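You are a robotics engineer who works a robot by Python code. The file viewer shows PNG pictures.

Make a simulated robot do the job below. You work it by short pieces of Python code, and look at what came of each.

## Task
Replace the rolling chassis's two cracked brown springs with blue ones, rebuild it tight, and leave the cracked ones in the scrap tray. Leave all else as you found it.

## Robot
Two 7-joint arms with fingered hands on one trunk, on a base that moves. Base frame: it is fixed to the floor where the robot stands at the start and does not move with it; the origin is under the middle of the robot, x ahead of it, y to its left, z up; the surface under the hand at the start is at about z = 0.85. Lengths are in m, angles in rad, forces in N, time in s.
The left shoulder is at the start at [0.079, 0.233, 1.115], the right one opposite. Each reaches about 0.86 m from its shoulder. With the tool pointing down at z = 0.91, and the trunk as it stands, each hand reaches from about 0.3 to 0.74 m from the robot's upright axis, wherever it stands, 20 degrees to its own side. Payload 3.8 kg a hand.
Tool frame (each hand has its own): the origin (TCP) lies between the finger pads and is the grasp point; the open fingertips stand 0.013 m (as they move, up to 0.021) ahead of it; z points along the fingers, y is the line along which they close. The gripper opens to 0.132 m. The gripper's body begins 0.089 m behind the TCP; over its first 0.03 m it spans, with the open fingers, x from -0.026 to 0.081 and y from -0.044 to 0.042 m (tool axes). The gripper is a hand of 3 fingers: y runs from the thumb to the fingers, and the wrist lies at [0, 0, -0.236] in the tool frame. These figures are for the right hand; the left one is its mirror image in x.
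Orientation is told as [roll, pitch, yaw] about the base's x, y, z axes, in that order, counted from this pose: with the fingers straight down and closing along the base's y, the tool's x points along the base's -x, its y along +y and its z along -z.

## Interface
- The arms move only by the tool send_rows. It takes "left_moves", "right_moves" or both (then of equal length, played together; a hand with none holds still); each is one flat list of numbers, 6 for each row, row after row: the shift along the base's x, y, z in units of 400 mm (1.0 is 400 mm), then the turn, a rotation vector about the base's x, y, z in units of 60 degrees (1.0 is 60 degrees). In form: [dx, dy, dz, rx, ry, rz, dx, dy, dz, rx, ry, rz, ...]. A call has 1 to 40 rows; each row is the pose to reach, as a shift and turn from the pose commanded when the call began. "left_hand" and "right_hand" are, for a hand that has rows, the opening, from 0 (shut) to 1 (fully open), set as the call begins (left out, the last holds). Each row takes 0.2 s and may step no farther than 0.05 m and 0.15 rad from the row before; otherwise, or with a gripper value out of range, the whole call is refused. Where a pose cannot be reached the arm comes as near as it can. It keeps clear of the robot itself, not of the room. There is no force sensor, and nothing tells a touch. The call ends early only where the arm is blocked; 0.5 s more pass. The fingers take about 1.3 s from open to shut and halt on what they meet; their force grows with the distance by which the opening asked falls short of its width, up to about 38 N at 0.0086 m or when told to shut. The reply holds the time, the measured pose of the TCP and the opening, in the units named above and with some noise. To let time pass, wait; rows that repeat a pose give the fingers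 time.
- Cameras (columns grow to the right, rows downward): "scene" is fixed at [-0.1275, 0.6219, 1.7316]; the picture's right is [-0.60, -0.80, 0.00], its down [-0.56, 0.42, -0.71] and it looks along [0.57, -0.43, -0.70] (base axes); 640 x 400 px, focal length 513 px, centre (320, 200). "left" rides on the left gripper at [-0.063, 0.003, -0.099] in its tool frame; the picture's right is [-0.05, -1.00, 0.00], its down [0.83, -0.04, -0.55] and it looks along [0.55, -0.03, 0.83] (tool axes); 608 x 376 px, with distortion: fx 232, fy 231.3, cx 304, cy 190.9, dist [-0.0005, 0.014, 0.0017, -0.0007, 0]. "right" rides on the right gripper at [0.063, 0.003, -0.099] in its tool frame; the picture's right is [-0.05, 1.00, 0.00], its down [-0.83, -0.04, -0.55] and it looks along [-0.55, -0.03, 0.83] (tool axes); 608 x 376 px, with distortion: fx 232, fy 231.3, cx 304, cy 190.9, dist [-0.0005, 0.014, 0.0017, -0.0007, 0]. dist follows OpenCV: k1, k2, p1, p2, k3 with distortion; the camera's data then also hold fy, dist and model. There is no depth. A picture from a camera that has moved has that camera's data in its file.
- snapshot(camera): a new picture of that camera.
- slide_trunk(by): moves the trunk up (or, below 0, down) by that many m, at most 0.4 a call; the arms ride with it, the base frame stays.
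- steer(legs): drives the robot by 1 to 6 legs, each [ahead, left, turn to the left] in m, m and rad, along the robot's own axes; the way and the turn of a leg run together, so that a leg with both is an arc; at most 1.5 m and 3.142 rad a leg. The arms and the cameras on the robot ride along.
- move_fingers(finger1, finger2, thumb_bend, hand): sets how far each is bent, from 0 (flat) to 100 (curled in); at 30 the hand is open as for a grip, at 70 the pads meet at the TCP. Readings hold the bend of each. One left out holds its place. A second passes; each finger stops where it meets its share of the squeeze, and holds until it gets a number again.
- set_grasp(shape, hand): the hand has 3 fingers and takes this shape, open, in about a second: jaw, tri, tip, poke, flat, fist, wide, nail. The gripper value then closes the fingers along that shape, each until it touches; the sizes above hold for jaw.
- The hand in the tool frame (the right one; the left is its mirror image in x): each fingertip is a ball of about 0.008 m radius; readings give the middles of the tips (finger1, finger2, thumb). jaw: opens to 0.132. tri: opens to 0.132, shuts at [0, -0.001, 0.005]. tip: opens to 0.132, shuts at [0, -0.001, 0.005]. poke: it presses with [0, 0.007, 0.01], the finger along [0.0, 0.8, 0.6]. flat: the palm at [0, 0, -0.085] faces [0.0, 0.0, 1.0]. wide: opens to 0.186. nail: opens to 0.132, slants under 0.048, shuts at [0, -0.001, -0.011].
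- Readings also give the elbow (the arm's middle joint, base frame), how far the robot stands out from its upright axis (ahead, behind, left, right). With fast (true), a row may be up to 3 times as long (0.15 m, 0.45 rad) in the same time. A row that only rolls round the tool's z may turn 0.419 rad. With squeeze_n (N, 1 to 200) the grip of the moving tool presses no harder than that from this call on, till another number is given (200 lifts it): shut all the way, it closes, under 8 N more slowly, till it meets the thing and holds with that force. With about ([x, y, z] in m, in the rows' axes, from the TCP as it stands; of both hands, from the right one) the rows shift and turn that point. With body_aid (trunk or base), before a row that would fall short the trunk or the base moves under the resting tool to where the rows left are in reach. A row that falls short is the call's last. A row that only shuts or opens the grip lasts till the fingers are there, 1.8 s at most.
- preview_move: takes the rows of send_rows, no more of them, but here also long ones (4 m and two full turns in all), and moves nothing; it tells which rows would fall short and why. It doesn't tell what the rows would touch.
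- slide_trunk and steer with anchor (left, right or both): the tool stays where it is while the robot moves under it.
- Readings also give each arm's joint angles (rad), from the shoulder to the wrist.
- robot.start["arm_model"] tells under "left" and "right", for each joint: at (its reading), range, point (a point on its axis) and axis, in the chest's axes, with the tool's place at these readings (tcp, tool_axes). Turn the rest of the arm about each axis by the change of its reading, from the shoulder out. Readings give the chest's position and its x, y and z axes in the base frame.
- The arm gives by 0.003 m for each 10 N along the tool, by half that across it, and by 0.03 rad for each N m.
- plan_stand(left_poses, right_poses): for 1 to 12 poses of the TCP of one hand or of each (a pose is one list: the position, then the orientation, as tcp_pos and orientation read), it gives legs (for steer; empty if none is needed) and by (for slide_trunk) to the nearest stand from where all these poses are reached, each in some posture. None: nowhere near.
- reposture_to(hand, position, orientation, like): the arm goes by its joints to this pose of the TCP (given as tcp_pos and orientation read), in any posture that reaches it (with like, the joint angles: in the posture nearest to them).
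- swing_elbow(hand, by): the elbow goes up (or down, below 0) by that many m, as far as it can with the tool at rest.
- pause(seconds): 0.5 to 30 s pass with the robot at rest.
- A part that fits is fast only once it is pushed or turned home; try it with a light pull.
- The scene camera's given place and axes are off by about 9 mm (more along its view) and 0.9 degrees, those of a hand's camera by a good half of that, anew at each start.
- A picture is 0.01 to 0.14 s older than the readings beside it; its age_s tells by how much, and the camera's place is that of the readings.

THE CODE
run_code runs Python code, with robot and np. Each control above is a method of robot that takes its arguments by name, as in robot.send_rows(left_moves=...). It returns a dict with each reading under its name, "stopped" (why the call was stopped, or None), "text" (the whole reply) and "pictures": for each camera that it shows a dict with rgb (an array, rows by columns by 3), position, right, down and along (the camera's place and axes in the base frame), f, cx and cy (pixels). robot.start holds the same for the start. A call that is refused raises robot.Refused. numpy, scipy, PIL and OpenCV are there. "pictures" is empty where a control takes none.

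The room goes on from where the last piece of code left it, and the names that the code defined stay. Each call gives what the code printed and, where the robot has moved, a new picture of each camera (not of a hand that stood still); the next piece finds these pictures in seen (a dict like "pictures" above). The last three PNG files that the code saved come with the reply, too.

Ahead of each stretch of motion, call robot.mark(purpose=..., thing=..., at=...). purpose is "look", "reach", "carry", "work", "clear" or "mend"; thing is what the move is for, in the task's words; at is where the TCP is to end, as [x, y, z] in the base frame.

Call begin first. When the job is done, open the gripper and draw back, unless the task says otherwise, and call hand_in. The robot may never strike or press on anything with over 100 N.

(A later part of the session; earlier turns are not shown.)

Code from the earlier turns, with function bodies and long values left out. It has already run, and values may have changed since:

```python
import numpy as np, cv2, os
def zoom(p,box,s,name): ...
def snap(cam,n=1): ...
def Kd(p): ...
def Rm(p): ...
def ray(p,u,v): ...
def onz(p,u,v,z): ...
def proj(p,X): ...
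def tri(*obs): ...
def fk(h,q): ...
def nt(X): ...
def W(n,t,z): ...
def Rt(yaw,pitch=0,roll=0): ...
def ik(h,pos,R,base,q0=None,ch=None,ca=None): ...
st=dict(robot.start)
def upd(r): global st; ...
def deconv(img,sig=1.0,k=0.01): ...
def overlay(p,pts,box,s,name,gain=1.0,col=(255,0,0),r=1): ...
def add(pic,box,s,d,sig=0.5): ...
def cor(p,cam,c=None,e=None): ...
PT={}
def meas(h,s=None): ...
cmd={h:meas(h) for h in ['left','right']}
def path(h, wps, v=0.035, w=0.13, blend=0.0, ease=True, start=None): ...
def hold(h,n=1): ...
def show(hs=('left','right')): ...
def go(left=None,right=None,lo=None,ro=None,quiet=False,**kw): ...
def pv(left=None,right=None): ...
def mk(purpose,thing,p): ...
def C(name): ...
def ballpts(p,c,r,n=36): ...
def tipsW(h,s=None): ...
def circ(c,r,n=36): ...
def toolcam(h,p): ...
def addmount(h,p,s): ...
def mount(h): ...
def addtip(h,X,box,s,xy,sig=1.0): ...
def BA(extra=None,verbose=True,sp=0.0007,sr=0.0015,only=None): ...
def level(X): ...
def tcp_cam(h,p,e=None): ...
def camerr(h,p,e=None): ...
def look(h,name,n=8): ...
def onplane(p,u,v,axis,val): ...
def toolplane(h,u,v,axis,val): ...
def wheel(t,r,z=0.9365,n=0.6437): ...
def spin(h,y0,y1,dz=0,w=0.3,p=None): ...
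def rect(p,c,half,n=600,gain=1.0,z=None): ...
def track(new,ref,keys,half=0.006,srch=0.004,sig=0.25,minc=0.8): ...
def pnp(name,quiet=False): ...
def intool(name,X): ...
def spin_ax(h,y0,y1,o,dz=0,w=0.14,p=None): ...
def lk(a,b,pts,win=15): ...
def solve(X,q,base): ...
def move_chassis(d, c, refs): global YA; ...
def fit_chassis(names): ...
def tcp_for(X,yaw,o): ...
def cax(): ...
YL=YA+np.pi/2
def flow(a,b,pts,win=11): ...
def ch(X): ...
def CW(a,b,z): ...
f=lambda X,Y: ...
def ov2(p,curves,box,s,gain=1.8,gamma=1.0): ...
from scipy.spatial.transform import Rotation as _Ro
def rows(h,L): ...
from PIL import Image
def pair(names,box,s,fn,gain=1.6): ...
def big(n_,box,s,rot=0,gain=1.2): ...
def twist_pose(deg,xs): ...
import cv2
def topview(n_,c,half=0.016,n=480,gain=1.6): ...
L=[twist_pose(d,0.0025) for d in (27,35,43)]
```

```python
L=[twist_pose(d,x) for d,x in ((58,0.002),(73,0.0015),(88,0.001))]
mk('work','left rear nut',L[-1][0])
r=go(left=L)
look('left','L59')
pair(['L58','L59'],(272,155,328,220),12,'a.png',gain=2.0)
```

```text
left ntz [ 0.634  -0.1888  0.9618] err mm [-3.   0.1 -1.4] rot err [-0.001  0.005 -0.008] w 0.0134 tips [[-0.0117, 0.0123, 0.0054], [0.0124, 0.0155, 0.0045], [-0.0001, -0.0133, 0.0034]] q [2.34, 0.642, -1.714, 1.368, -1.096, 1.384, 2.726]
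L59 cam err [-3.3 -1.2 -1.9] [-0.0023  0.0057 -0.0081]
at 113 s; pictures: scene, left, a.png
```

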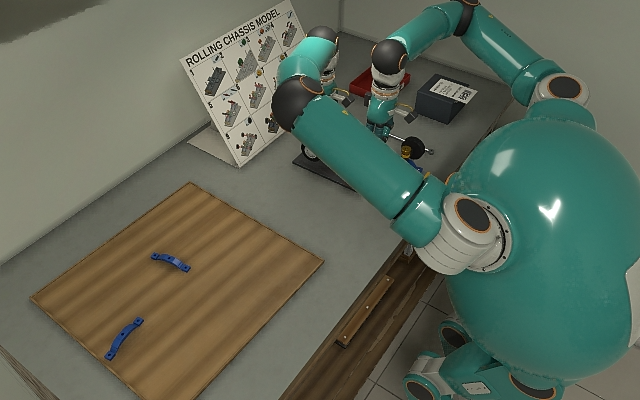

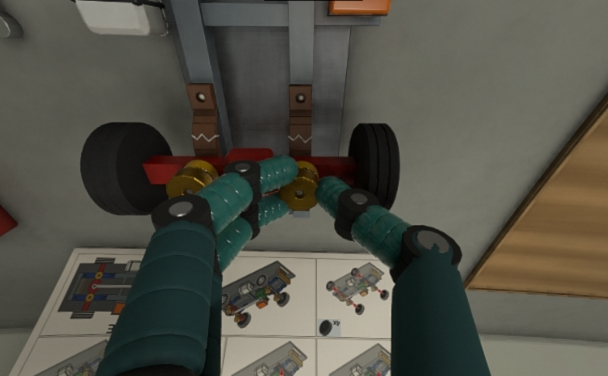

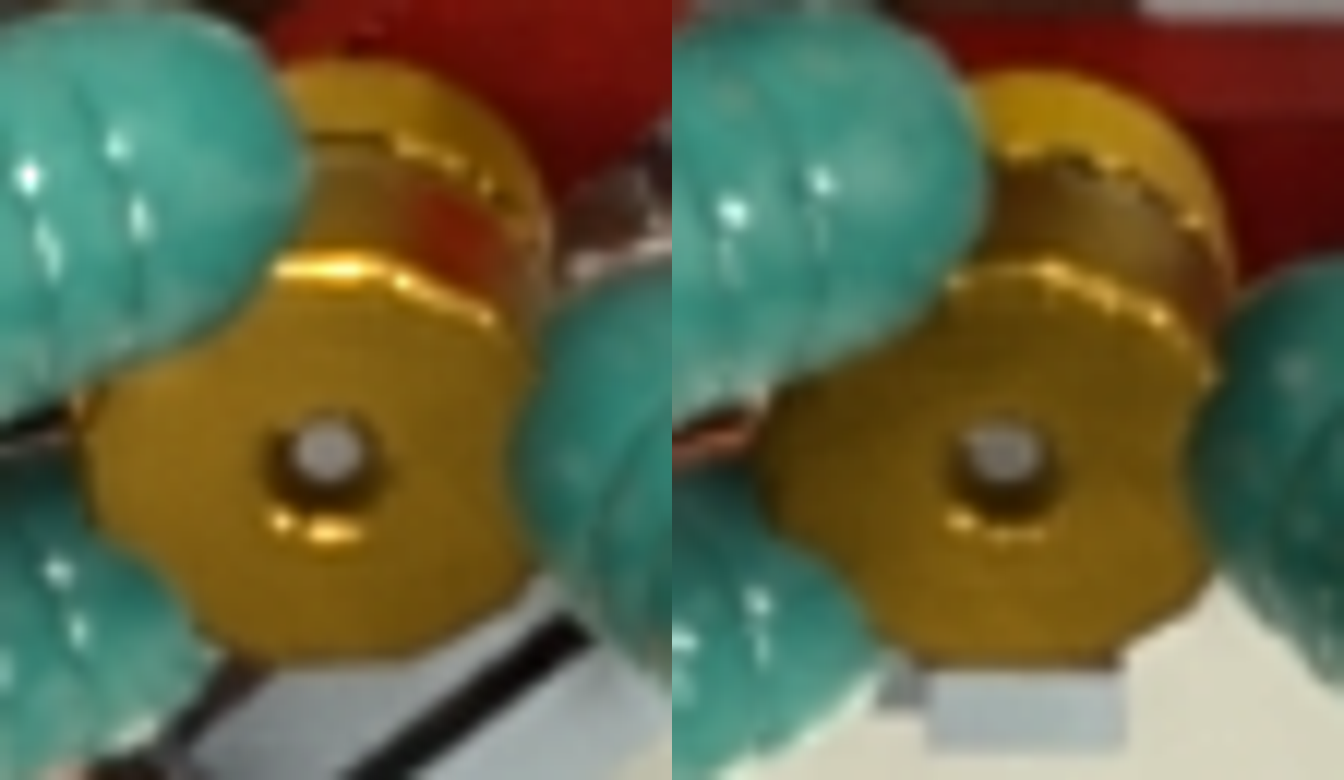

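```python
Image.fromarray(np.hstack([topview(n_,PT['nRL'],half=0.006,gain=2) for n_ in ('L56','L57','L58','L59')])).save('a.png')
pr=snap('right',10)
pair([C('R44'),pr],(250,280,400,376),5,'r.png',gain=1.4)
print(st["left joints allow a turn about the tool's z of"], st['left_joint angles'])
for n_ in ('L56','L57','L58','L59'): print(n_,np.round(intool(n_,PT['nRL'])*1e3,1))
```

```text
[5.76, -0.698] [2.34, 0.642, -1.714, 1.368, -1.096, 1.384, 2.726]
L56 [-1.2  2.7 -0.2]
L57 [ 0.9  3.9 -1.1]
L58 [ 0.9  3.5 -2.1]
L59 [ 1.4  2.1 -1.5]
at 113 s; pictures: a.png, r.png
```

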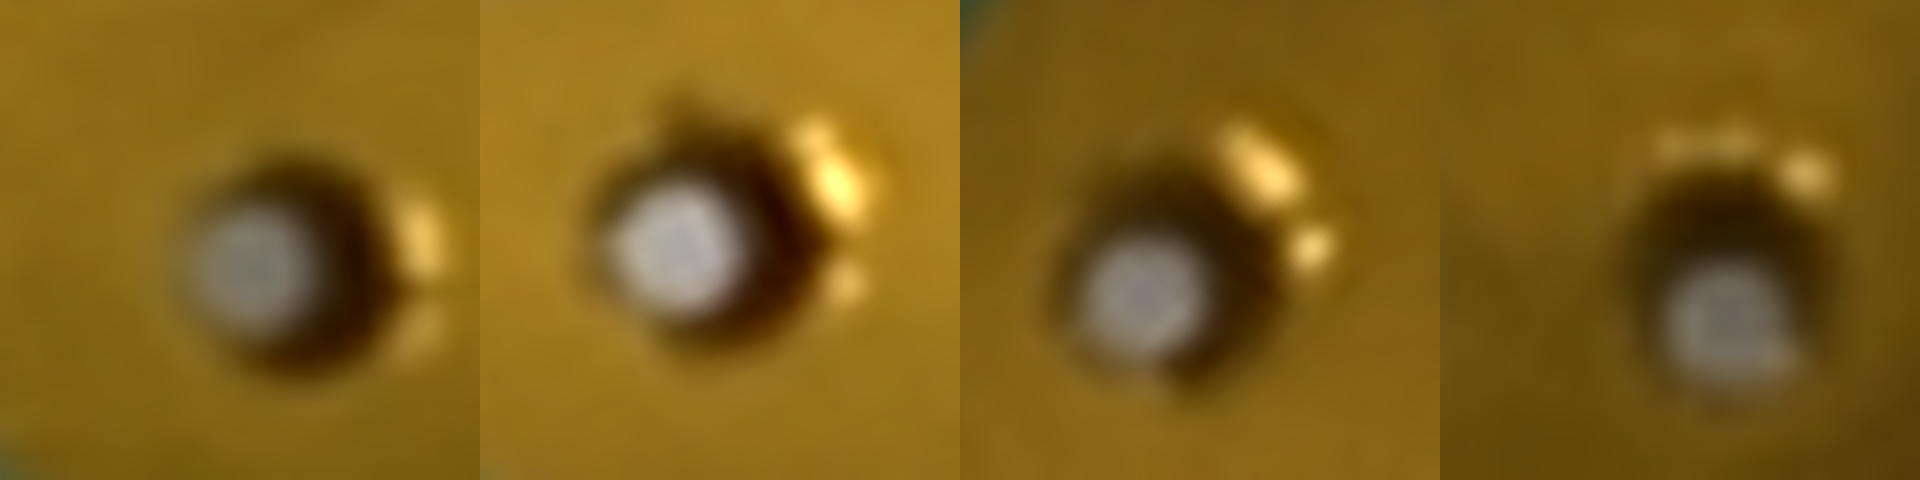

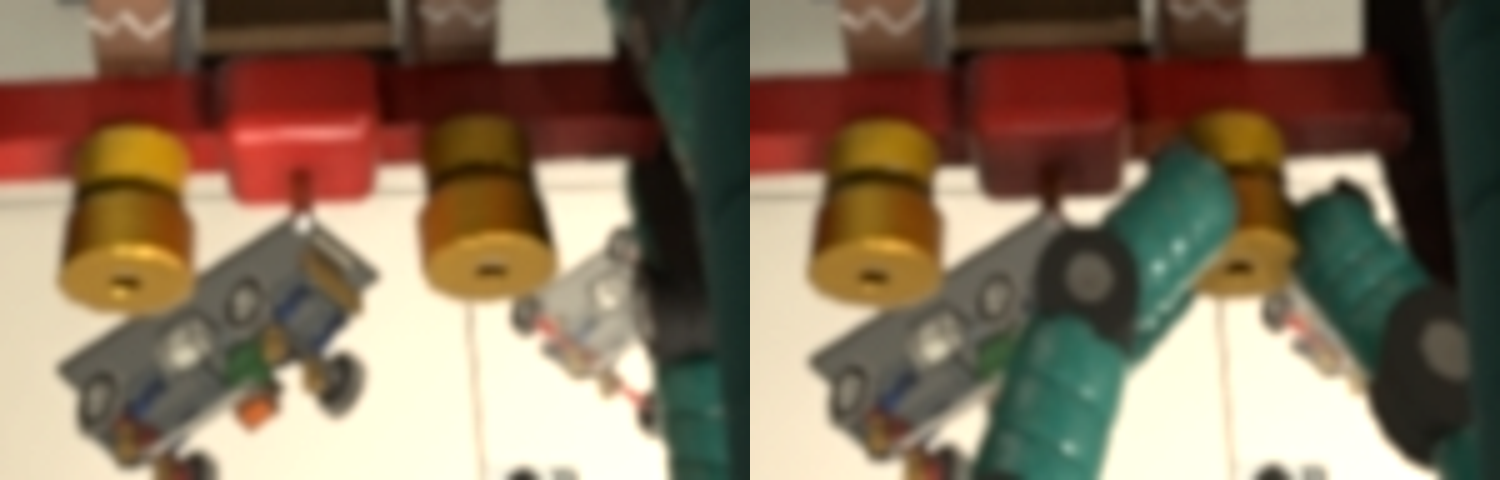

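```python
def nut_pose(axis_xy,yawdeg,z,o):
    R=Rt(np.radians(yawdeg)); p=np.array([axis_xy[0],axis_xy[1],z])-R@np.array([o[0],o[1],0]); return (p,R)
YLd=np.degrees(YL)
offL=W(-0.0003,-0.0013,0)*np.array([1,1,0])   # true - cmd
axL=PT['nRL'][:2]-offL[:2]
o=(0.0012,0.003)
z0=cmd['left'][0][2]
L=[nut_pose(axL,YLd+92,z0+0.001,o),nut_pose(axL,YLd+100,z0+0.0025,o),nut_pose(axL,YLd+106,z0+0.0035,o)]
print(np.round((L[0][0]-cmd['left'][0])*1e3,1), np.round((L[0][0]-np.array(st['left_tcp_pos']))*1e3,1))
mk('work','left rear nut',L[-1][0])
r=go(left=L)
look('left','L60')
pair(['L59','L60'],(272,155,328,220),12,'a.png',gain=2.0)
print(np.round(intool('L60',PT['nRL'])*1e3,1),st["left joints allow a turn about the tool's z of"])
```

```text
[-3.2  0.   1. ] [-0.3  0.8  2.4]
left ntz [ 0.6318 -0.1903  0.9638] err mm [-1.6 -1.9 -2.9] rot err [-0.007  0.005 -0.002] w 0.0134 tips [[-0.0129, 0.0122, 0.0041], [0.0118, 0.016, 0.0051], [-0.0001, -0.0133, 0.0034]] q [2.443, 0.639, -1.847, 1.389, -0.983, 1.302, 3.011]
L60 cam err [ 0.2 -1.5 -4.8] [-0.0076  0.0024  0.001 ]
[ 0.8  2.7 -1. ] [6.109, -0.349]
at 114 s; pictures: scene, left, a.png
```

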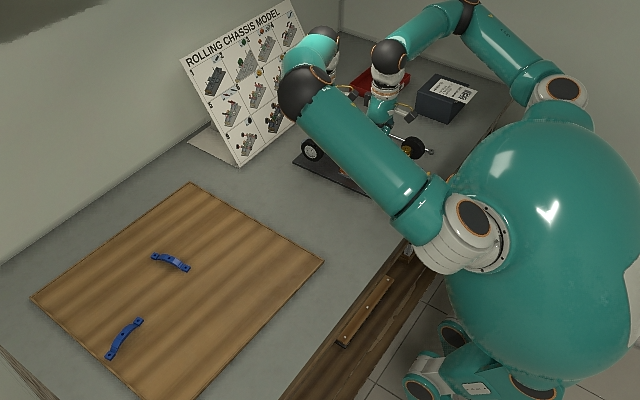

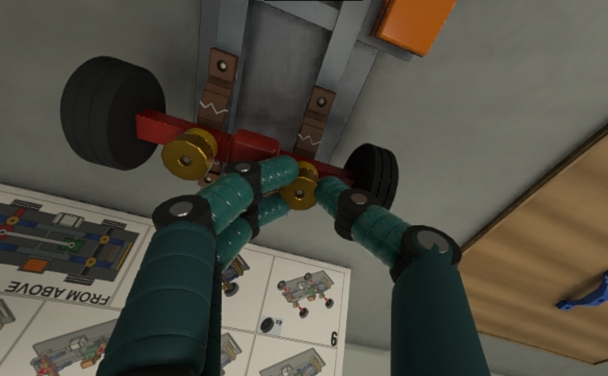

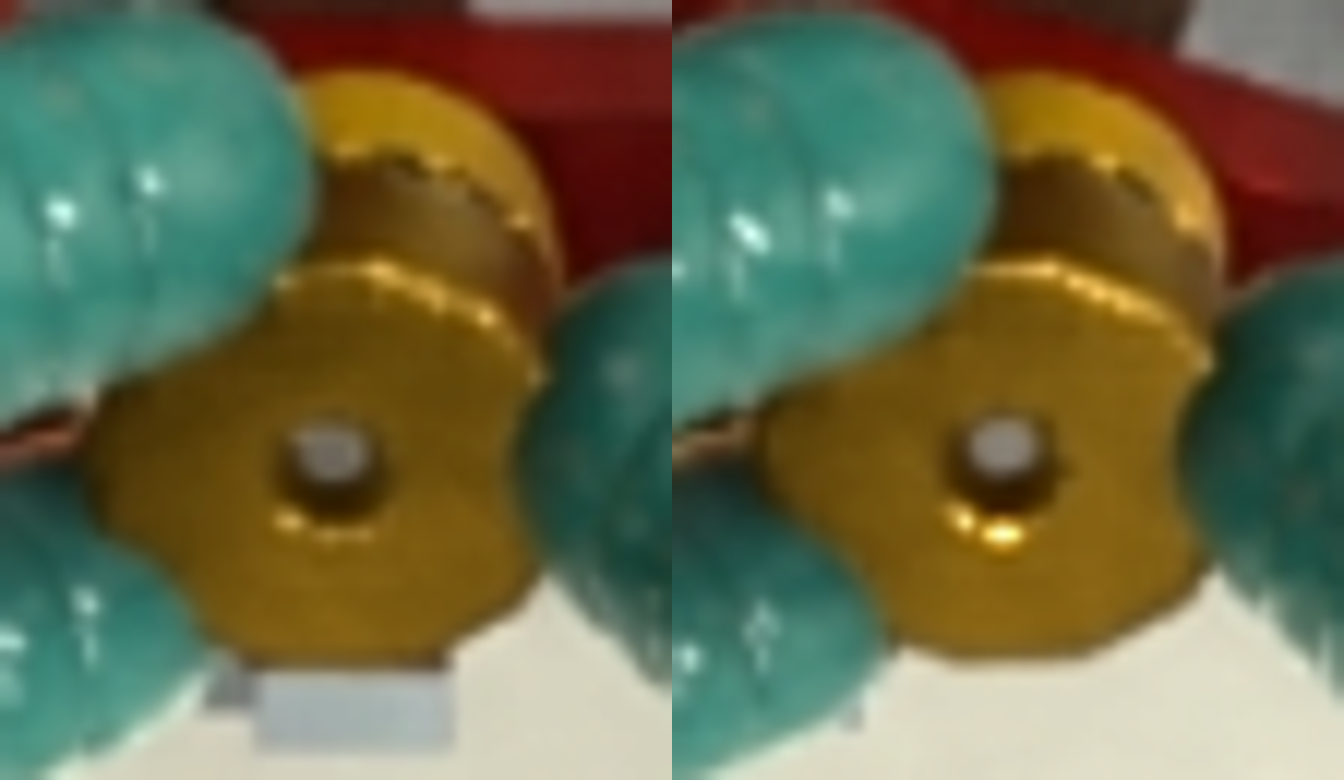

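```python
def turn(axis,y0,y1,zf,o,step=16.0):
    # poses from yaw y0 to y1 (deg) about a vertical axis; zf(u) height; eased ends
    n=int(np.ceil(abs(y1-y0)/step))+1
    w=np.ones(n); w[0]=w[-1]=0.5
    u=np.cumsum(w)/w.sum()
    return [nut_pose(axis,y0+(y1-y0)*x,zf(x),o) for x in u]
y0=YLd+106; y1=-105.0
zc=cmd['left'][0][2]
o=(0.0,0.0025)
L=[nut_pose(axL,y0,zc+0.002,o),nut_pose(axL,y0-2,zc+0.010,o)]
L+=turn(axL,y0-2,y1,lambda u:0.979-0.007*max(0,(u-0.85)/0.15),o,step=23.0)
L+=[nut_pose(axL,y1,0.9662,o)]
print(len(L)); pv(L,None)
```

```text
18
18 left hand would fall short: row 11, 12, 13, 14, 15, 16, 17, 18 (row 11: joint 3, 7 at its end (1 is at the shoulder); short by 0.001 m and 2.391 rad; another posture of the arm reaches the last pose; with body_aid the robot looks for a place from which the rows are in reach)
left fingertips at the last pose, as now bent (base frame): [[0.67, -0.011, 0.962], [0.68, 0.011, 0.961], [0.649, 0.007, 0.963]]
at 114 s; pictures: scene
```

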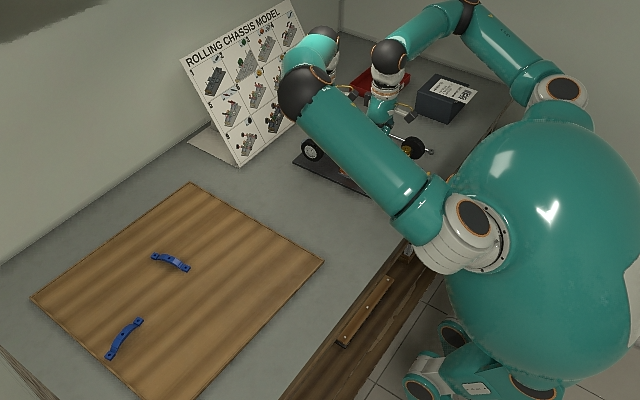

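```python
def rows(h,L):
    p,R=cmd[h]; out=[]; prev=np.zeros(3)
    for q,Q in L:
        v=_Ro.from_matrix(Q@R.T).as_rotvec(); a=np.linalg.norm(v)
        if a>1e-6:
            c=[v/a*(a+2*np.pi*k) for k in (-2,-1,0,1)]
            v=min(c,key=lambda x:np.linalg.norm(x-prev))
        prev=v
        out+=list((np.array(q)-p)/0.4)+list(v/(np.pi/3))
    return [float(x) for x in out]
pv(L,None)
```

```text
18 every row is in reach
left fingertips at the last pose, as now bent (base frame): [[0.67, -0.011, 0.962], [0.68, 0.011, 0.961], [0.649, 0.007, 0.963]]
at 114 s; pictures: scene
```

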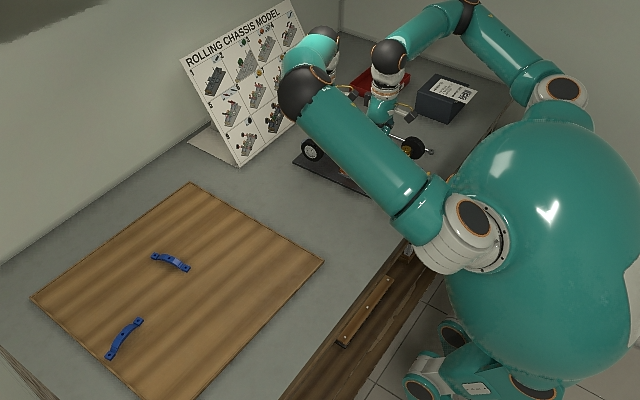

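```python
mk('reach','left rear nut',L[-1][0])
r=go(left=L,lo=0.235,fast=True)
look('left','L61')
print(np.round(intool('L61',PT['nRL'])*1e3,1),st["left joints allow a turn about the tool's z of"])
Image.fromarray(np.hstack([topview(n_,PT['nRL']) for n_ in ('L51','L61')])).save('a.png')
```

```text
left ntz [ 0.6354 -0.1896  0.9659] err mm [ 2.2 -0.  -0.3] rot err [-0.001 -0.004 -0.004] w 0.0302 tips [[-0.0119, 0.0238, 0.0047], [0.0131, 0.0242, 0.0059], [-0.0002, -0.0229, 0.0043]] q [2.117, 0.635, -1.302, 1.381, -1.396, 1.646, -2.438]
L61 cam err [ 1.2 -0.4  0.6] [-0.0025 -0.0078 -0.0011]
[-1.6  1.7  4. ] [0.524, -5.934]
at 118 s; pictures: scene, left, a.png
```

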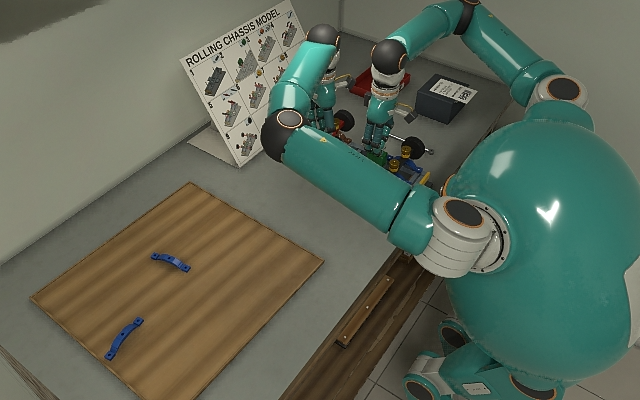

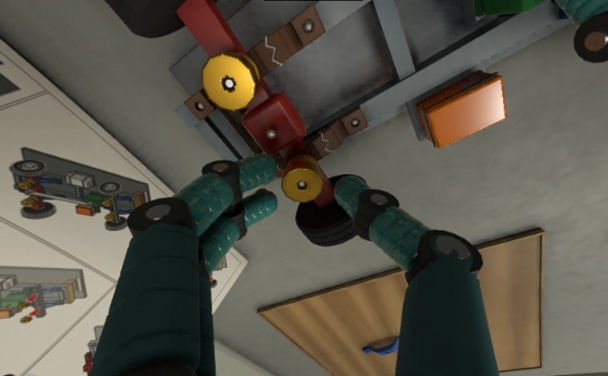

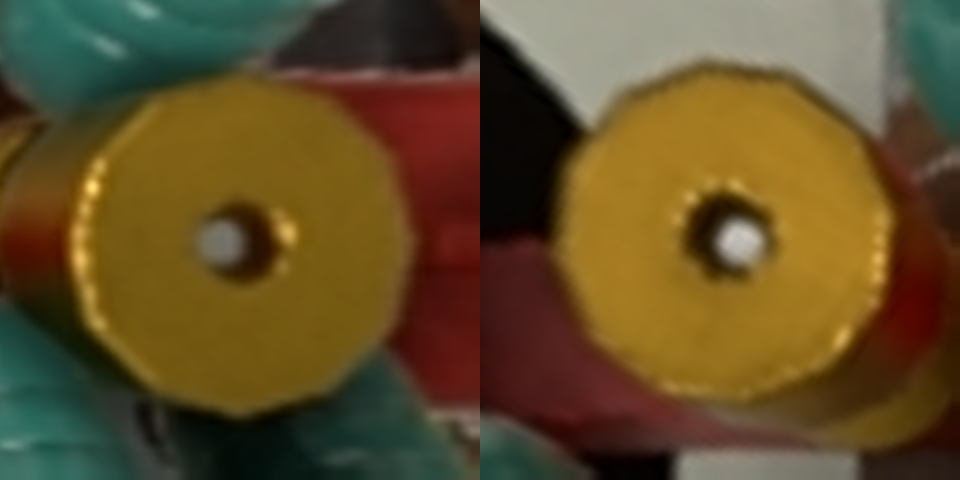

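```python
mk('work','left rear nut',nut_pose(axL,213,0.9665,o)[0])
ax2=axL-np.array([0.0006,0.0002])
r=go(left=[nut_pose(ax2,y1,0.9643,o)]*3,lo=0.04,squeeze_n=25)
look('left','L62'); print(np.round(intool('L62',PT['nRL'])*1e3,1))
L=turn(axL,y1,213,lambda u:0.9645+0.0025*u,o,step=17.0)
r=go(left=L,fast=True)
look('left','L63'); print(np.round(intool('L63',PT['nRL'])*1e3,1))
pair(['L62','L63'],(272,150,328,215),12,'a.png',gain=2.0)
```

```text
left ntz [ 0.6334 -0.1891  0.9644] err mm [0.7 0.4 0.1] rot err [-0.002 -0.008 -0.   ] w 0.0165 tips [[-0.0118, 0.0159, 0.0049], [0.0112, 0.0131, 0.0042], [0.0002, -0.0146, 0.0027]] q [2.114, 0.639, -1.302, 1.389, -1.398, 1.642, -2.431]
L62 cam err [ 1.6  1.2 -1. ] [-0.0029 -0.006   0.0011]
[-2.8  2.7  0.5]
left ntz [ 0.6354 -0.1906  0.9706] err mm [ 0.7 -2.1  3.6] rot err [-0.008 -0.002  0.002] w 0.0131 tips [[-0.0114, 0.0129, 0.0039], [0.0123, 0.0105, 0.0046], [0.0002, -0.0081, 0.0012]] q [2.426, 0.641, -1.801, 1.363, -1.012, 1.344, 2.985]
L63 cam err [ 2.1 -2.5  3.1] [-0.0064 -0.0025  0.0047]
[-2.   0.6  7.3]
at 124 s; pictures: scene, left, a.png
```

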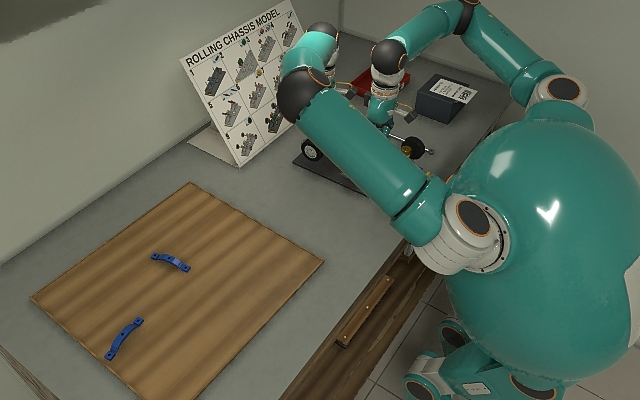

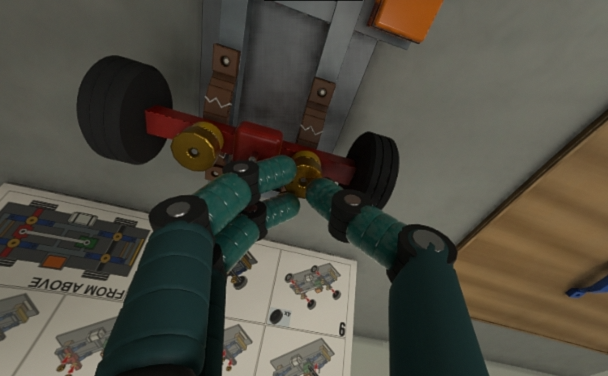

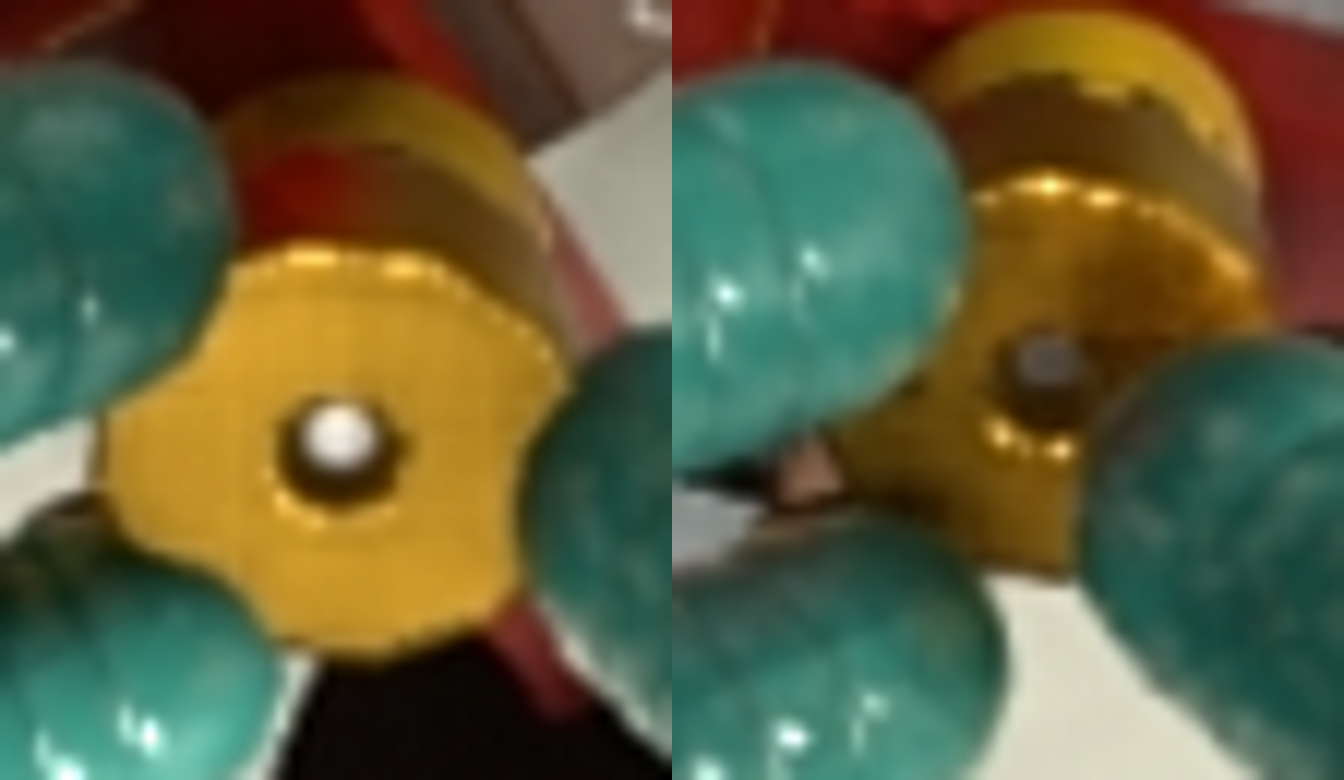

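```python
Image.fromarray(np.hstack([topview(n_,PT['nRL'],gain=g) for n_,g in (('L60',2.2),('L61',1.3),('L62',1.3),('L63',2.2))])).save('a.png')
pr2=snap('right',10)
pair([C('R44'),pr2],(250,280,400,376),5,'r.png',gain=1.4)
zoom(C('L63'),(150,100,420,240),5,'b.png')
```

```text
at 124 s; pictures: a.png, r.png, b.png
```

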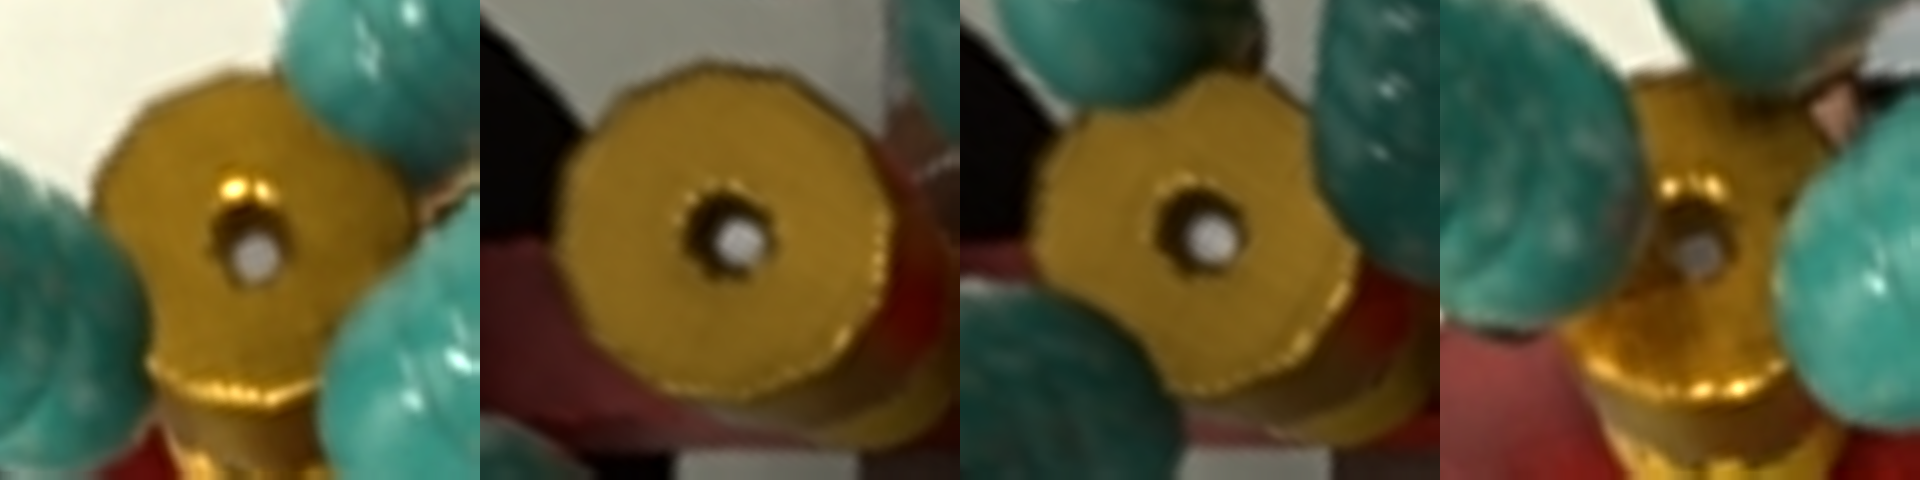

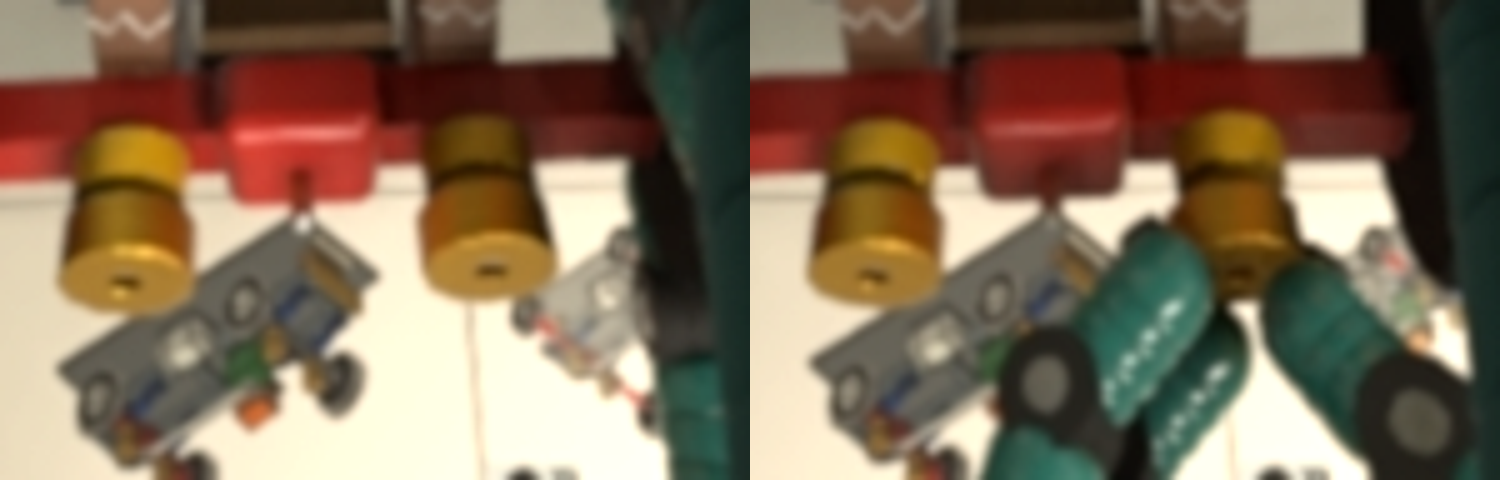

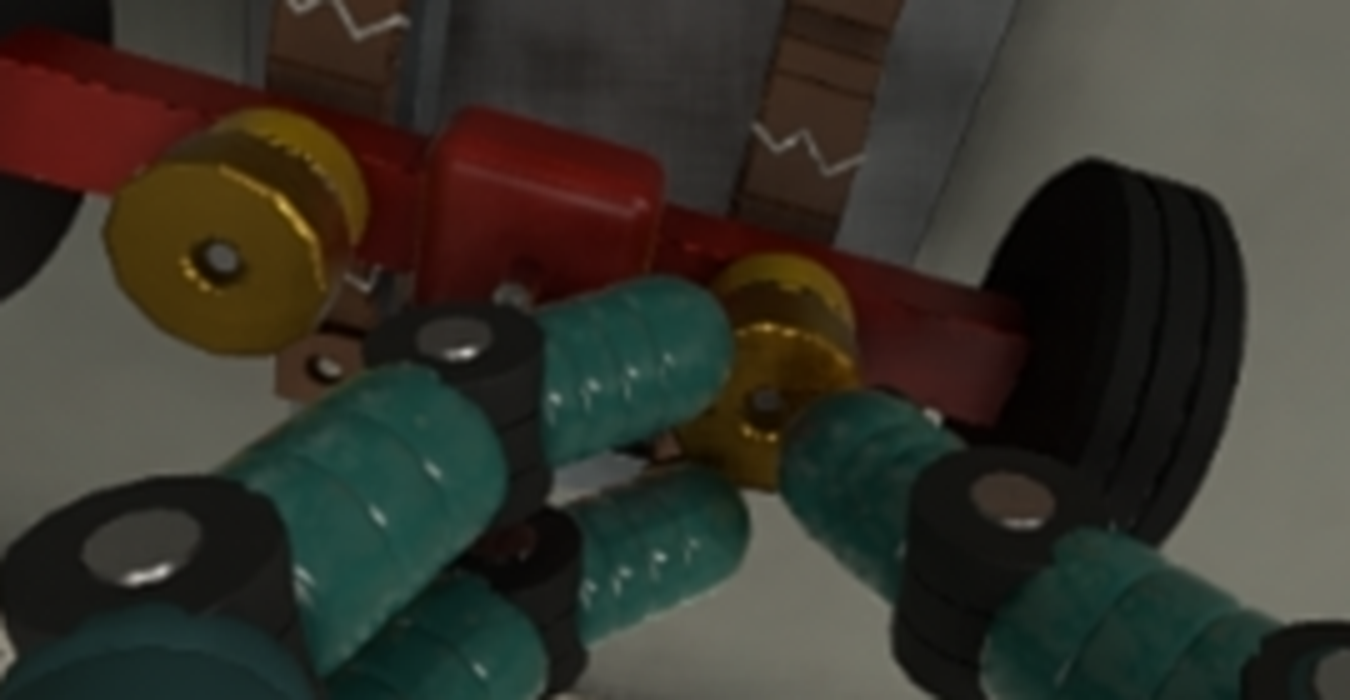

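```python
pair([pr,pr2],(330,298,366,344),18,'r.png',gain=1.8)
import numpy as np
for nm,p in (('75deg',pr),('now',pr2)):
    a=np.asarray(p['rgb'],float)
    print(nm,'left ',np.round(a[300:342,347:350,0].mean(1)).astype(int))
    print(nm,'right',np.round(a[300:342,274:277,0].mean(1)).astype(int))
```

```text
75deg left  [ 63  67  82  97 103 104 105 106 105 105 104  96  73  51  47  59  70  72
  69  66  65  64  64  64  66  78  97 107 109 108 108 100  76  58  76 102
 112 113 120 148 180 196]
75deg right [ 63  60  57  65  82  96 103 107 111 114 116 115 103  76  49  43  59  80
  93  97  98  98  99  98  98  98 101 119 143 144 128 117 113 104  81  65
  85 112 117 115 117 124]
now left  [ 65  69  86 104 112 114 116 117 117 117 114 103  79  60  53  58  74  86
  91  93  93  93  94  93  92  93 101 106  94  74  63  60  56  46  40  48
  59  57  52  68 122 168]
now right [ 62  59  58  68  87 101 106 109 111 114 115 113 100  72  45  44  60  79
  91  94  95  95  95  95  95  95  99 121 144 142 126 117 114 106  84  75
  97 115 118 115 118 130]
at 124 s; pictures: r.png
```

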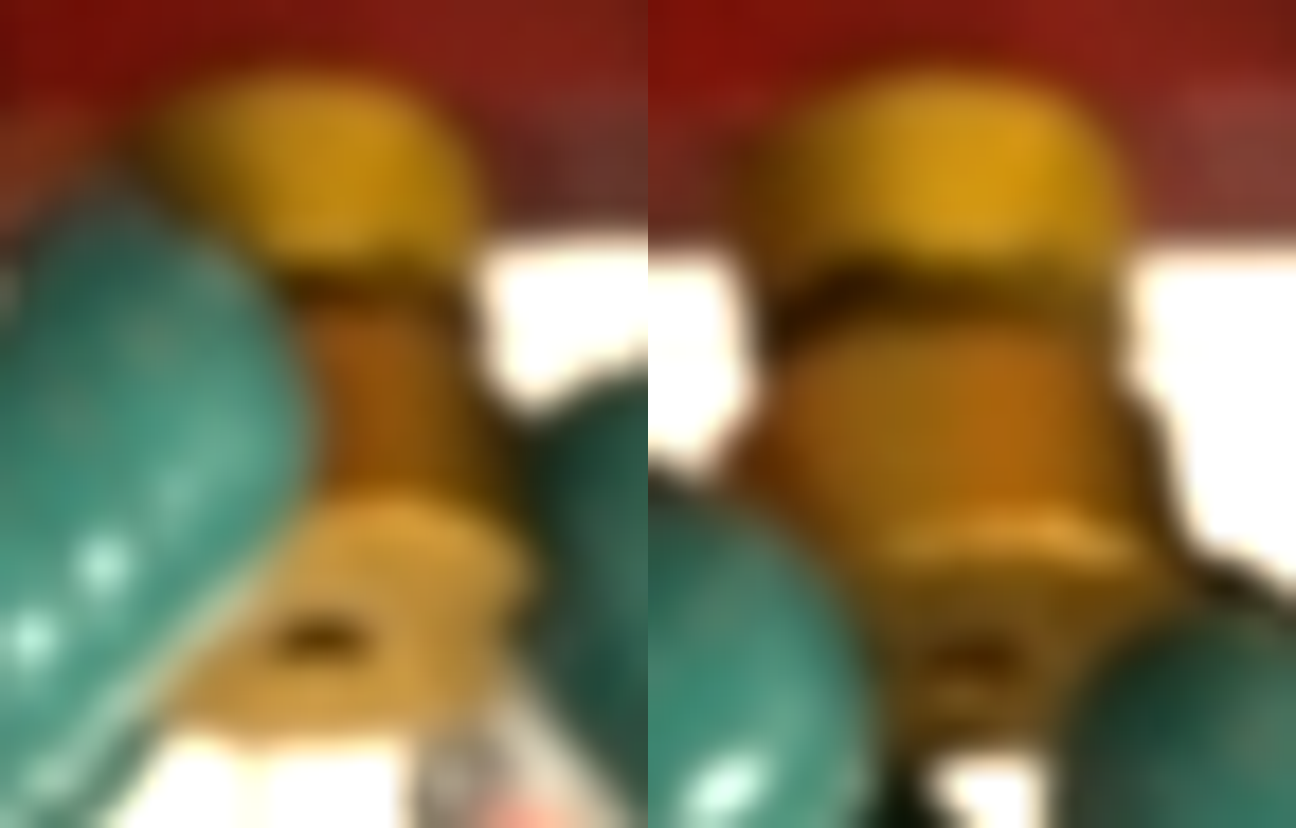

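```python
axL2=axL+np.array([-0.0004,-0.0010]); o=(0.0005,0.0025)
def yawof(h):
    R=cmd[h][1]; return np.degrees(np.arctan2(-R[1,0],-R[0,0]))
def windback(axis,ya,yb,zg,o,op=0.225,zup=0.979):
    zc=cmd['left'][0][2]; s=np.sign(yb-ya)
    L=[nut_pose(axis,ya,zc+0.001,o),nut_pose(axis,ya+2*s,max(zc+0.006,zup-0.004),o)]
    L+=turn(axis,ya+2*s,yb,lambda u:zup-0.006*max(0,(u-0.85)/0.15),o,step=25.0)
    L+=[nut_pose(axis,yb,zg,o)]
    return go(left=L,lo=op,fast=True)
mk('reach','left rear nut',nut_pose(axL2,-112,0.964,o)[0])
windback(axL2,213,-112,0.964,o)
look('left','L64'); print(np.round(intool('L64',PT['nRL'])*1e3,1))
mk('work','left rear nut',nut_pose(axL2,175,0.967,o)[0])
r=go(left=hold('left',3),lo=0.02,squeeze_n=30)
look('left','L65'); print(np.round(intool('L65',PT['nRL'])*1e3,1))
L=turn(axL2,-112,175,lambda u:0.964+0.0008*u,o,step=22.0)
L+=[nut_pose(axL2,175,0.9675,o)]
r=go(left=L,fast=True)
look('left','L66'); print(np.round(intool('L66',PT['nRL'])*1e3,1))
pair(['L65','L66'],(272,150,328,215),12,'a.png',gain=2.0)
pr3=snap('right',10); pair([pr2,pr3],(330,298,366,344),14,'r.png',gain=1.8)
```

```text
left ntz [ 0.633  -0.1908  0.9643] err mm [ 0.5 -0.3  0.3] rot err [ 0.002  0.001 -0.   ] w 0.0302 tips [[-0.0112, 0.0225, 0.0045], [0.0119, 0.0235, 0.0051], [-0.0003, -0.0249, 0.0029]] q [2.096, 0.623, -1.286, 1.372, -1.41, 1.656, -2.559]
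L64 cam err [ 1.3 -2.   0.1] [0.0017 0.0014 0.0004]
[1.1 0.8 1.3]
left ntz [ 0.6333 -0.1906  0.9639] err mm [ 0.8 -0.  -0.1] rot err [0.001 0.    0.002] w 0.0136 tips [[-0.0111, 0.0132, 0.0056], [0.0123, 0.0132, 0.0047], [0.0002, -0.0152, 0.0037]] q [2.094, 0.623, -1.286, 1.374, -1.412, 1.655, -2.559]
L65 cam err [ 1.5 -1.7 -0.4] [0.0016 0.001  0.0012]
[0.8 0.9 0.8]
left ntz [ 0.6349 -0.1907  0.9647] err mm [-0.3 -1.4 -2.8] rot err [0.001 0.002 0.001] w 0.0133 tips [[-0.0111, 0.0132, 0.0056], [0.0115, 0.0147, 0.0049], [-0.0003, -0.0142, 0.003]] q [2.316, 0.646, -1.663, 1.365, -1.133, 1.417, 2.367]
L66 cam err [ 0.6 -2.2 -2. ] [-0.0022  0.0012  0.0017]
[-0.4  1.   2.7]
at 134 s; pictures: scene, left, a.png, r.png
```

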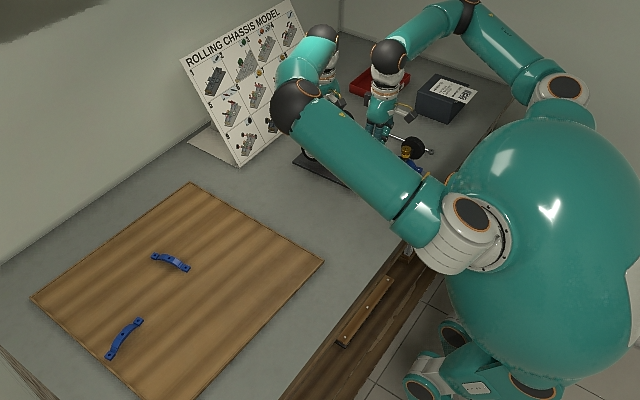

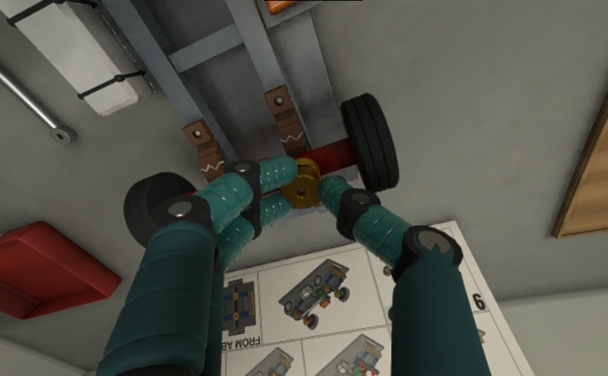

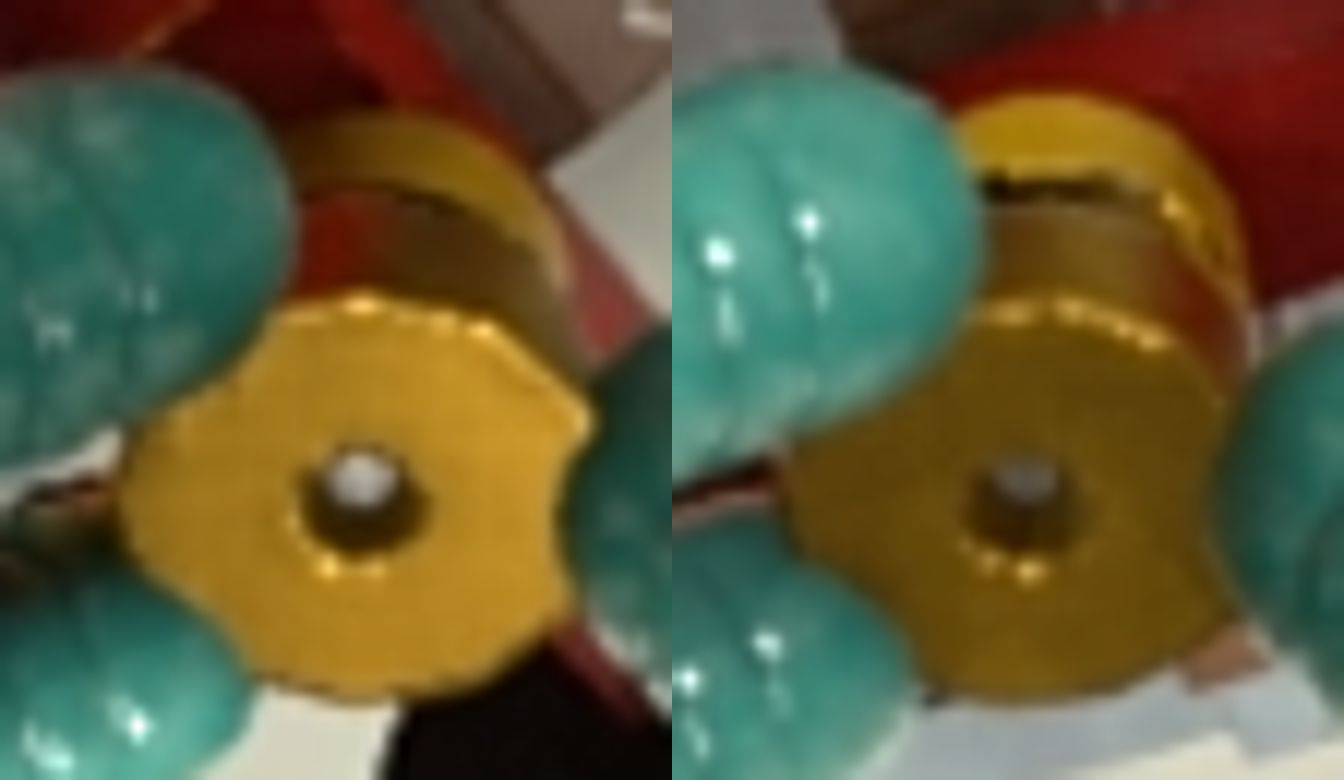

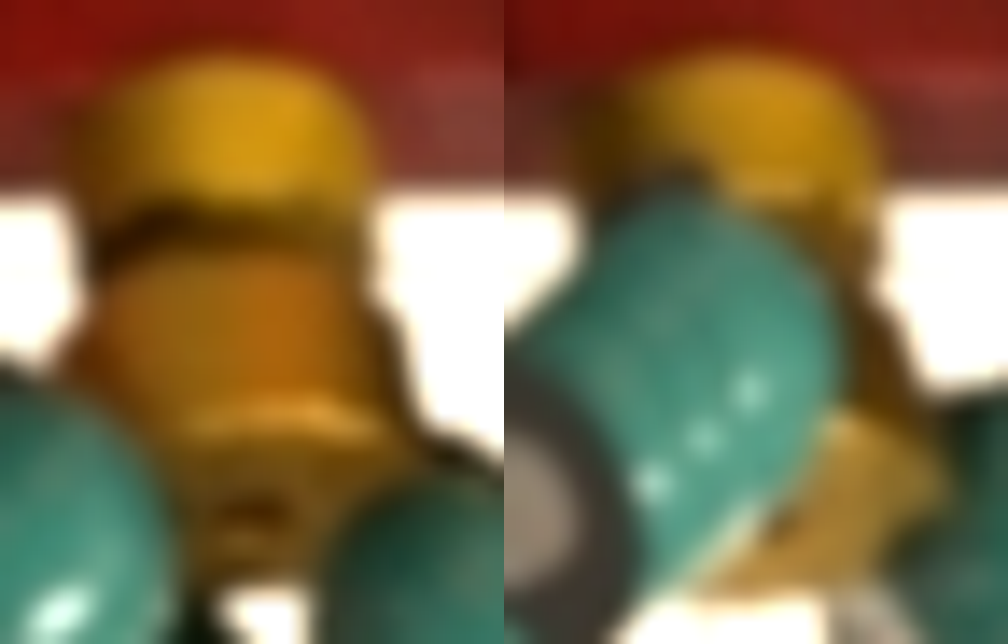

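```python
def stroke(axis,ya,yb,z0,dz,o,tug=0.0028,sq=30,step=24.0):
    go(left=hold('left',2),lo=0.02,squeeze_n=sq,quiet=True)
    L=turn(axis,ya,yb,lambda u:z0+dz*u,o,step=step)
    if tug: L+=[nut_pose(axis,yb,z0+dz+tug,o)]
    return go(left=L,fast=True)
mk('reach','left rear nut',nut_pose(axL2,-115,0.9648,o)[0])
windback(axL2,175,-115,0.9648,o)
mk('work','left rear nut',nut_pose(axL2,180,0.968,o)[0])
stroke(axL2,-115,180,0.9648,0.0008,o)
look('left','L67'); print(np.round(intool('L67',PT['nRL'])*1e3,1))
pair(['L66','L67'],(272,150,328,215),12,'a.png',gain=2.0)
```

```text
left ntz [ 0.6325 -0.1923  0.9637] err mm [-0.  -1.9 -1.1] rot err [-0.003 -0.004 -0.001] w 0.029 tips [[-0.0124, 0.0232, 0.0047], [0.0123, 0.0222, 0.0063], [0.0007, -0.024, 0.0031]] q [2.058, 0.616, -1.243, 1.379, -1.449, 1.676, -2.602]
left ntz [ 0.6346 -0.1895  0.965 ] err mm [-0.4 -0.3 -3.4] rot err [-0.002  0.008  0.005] w 0.0133 tips [[-0.0121, 0.0123, 0.0039], [0.012, 0.0149, 0.005], [0.0007, -0.014, 0.0025]] q [2.295, 0.648, -1.628, 1.365, -1.155, 1.438, 2.466]
L67 cam err [ 0.3 -0.5 -4.1] [-0.0028  0.0057  0.0037]
[0.6 2.4 1.5]
at 142 s; pictures: scene, left, a.png
```

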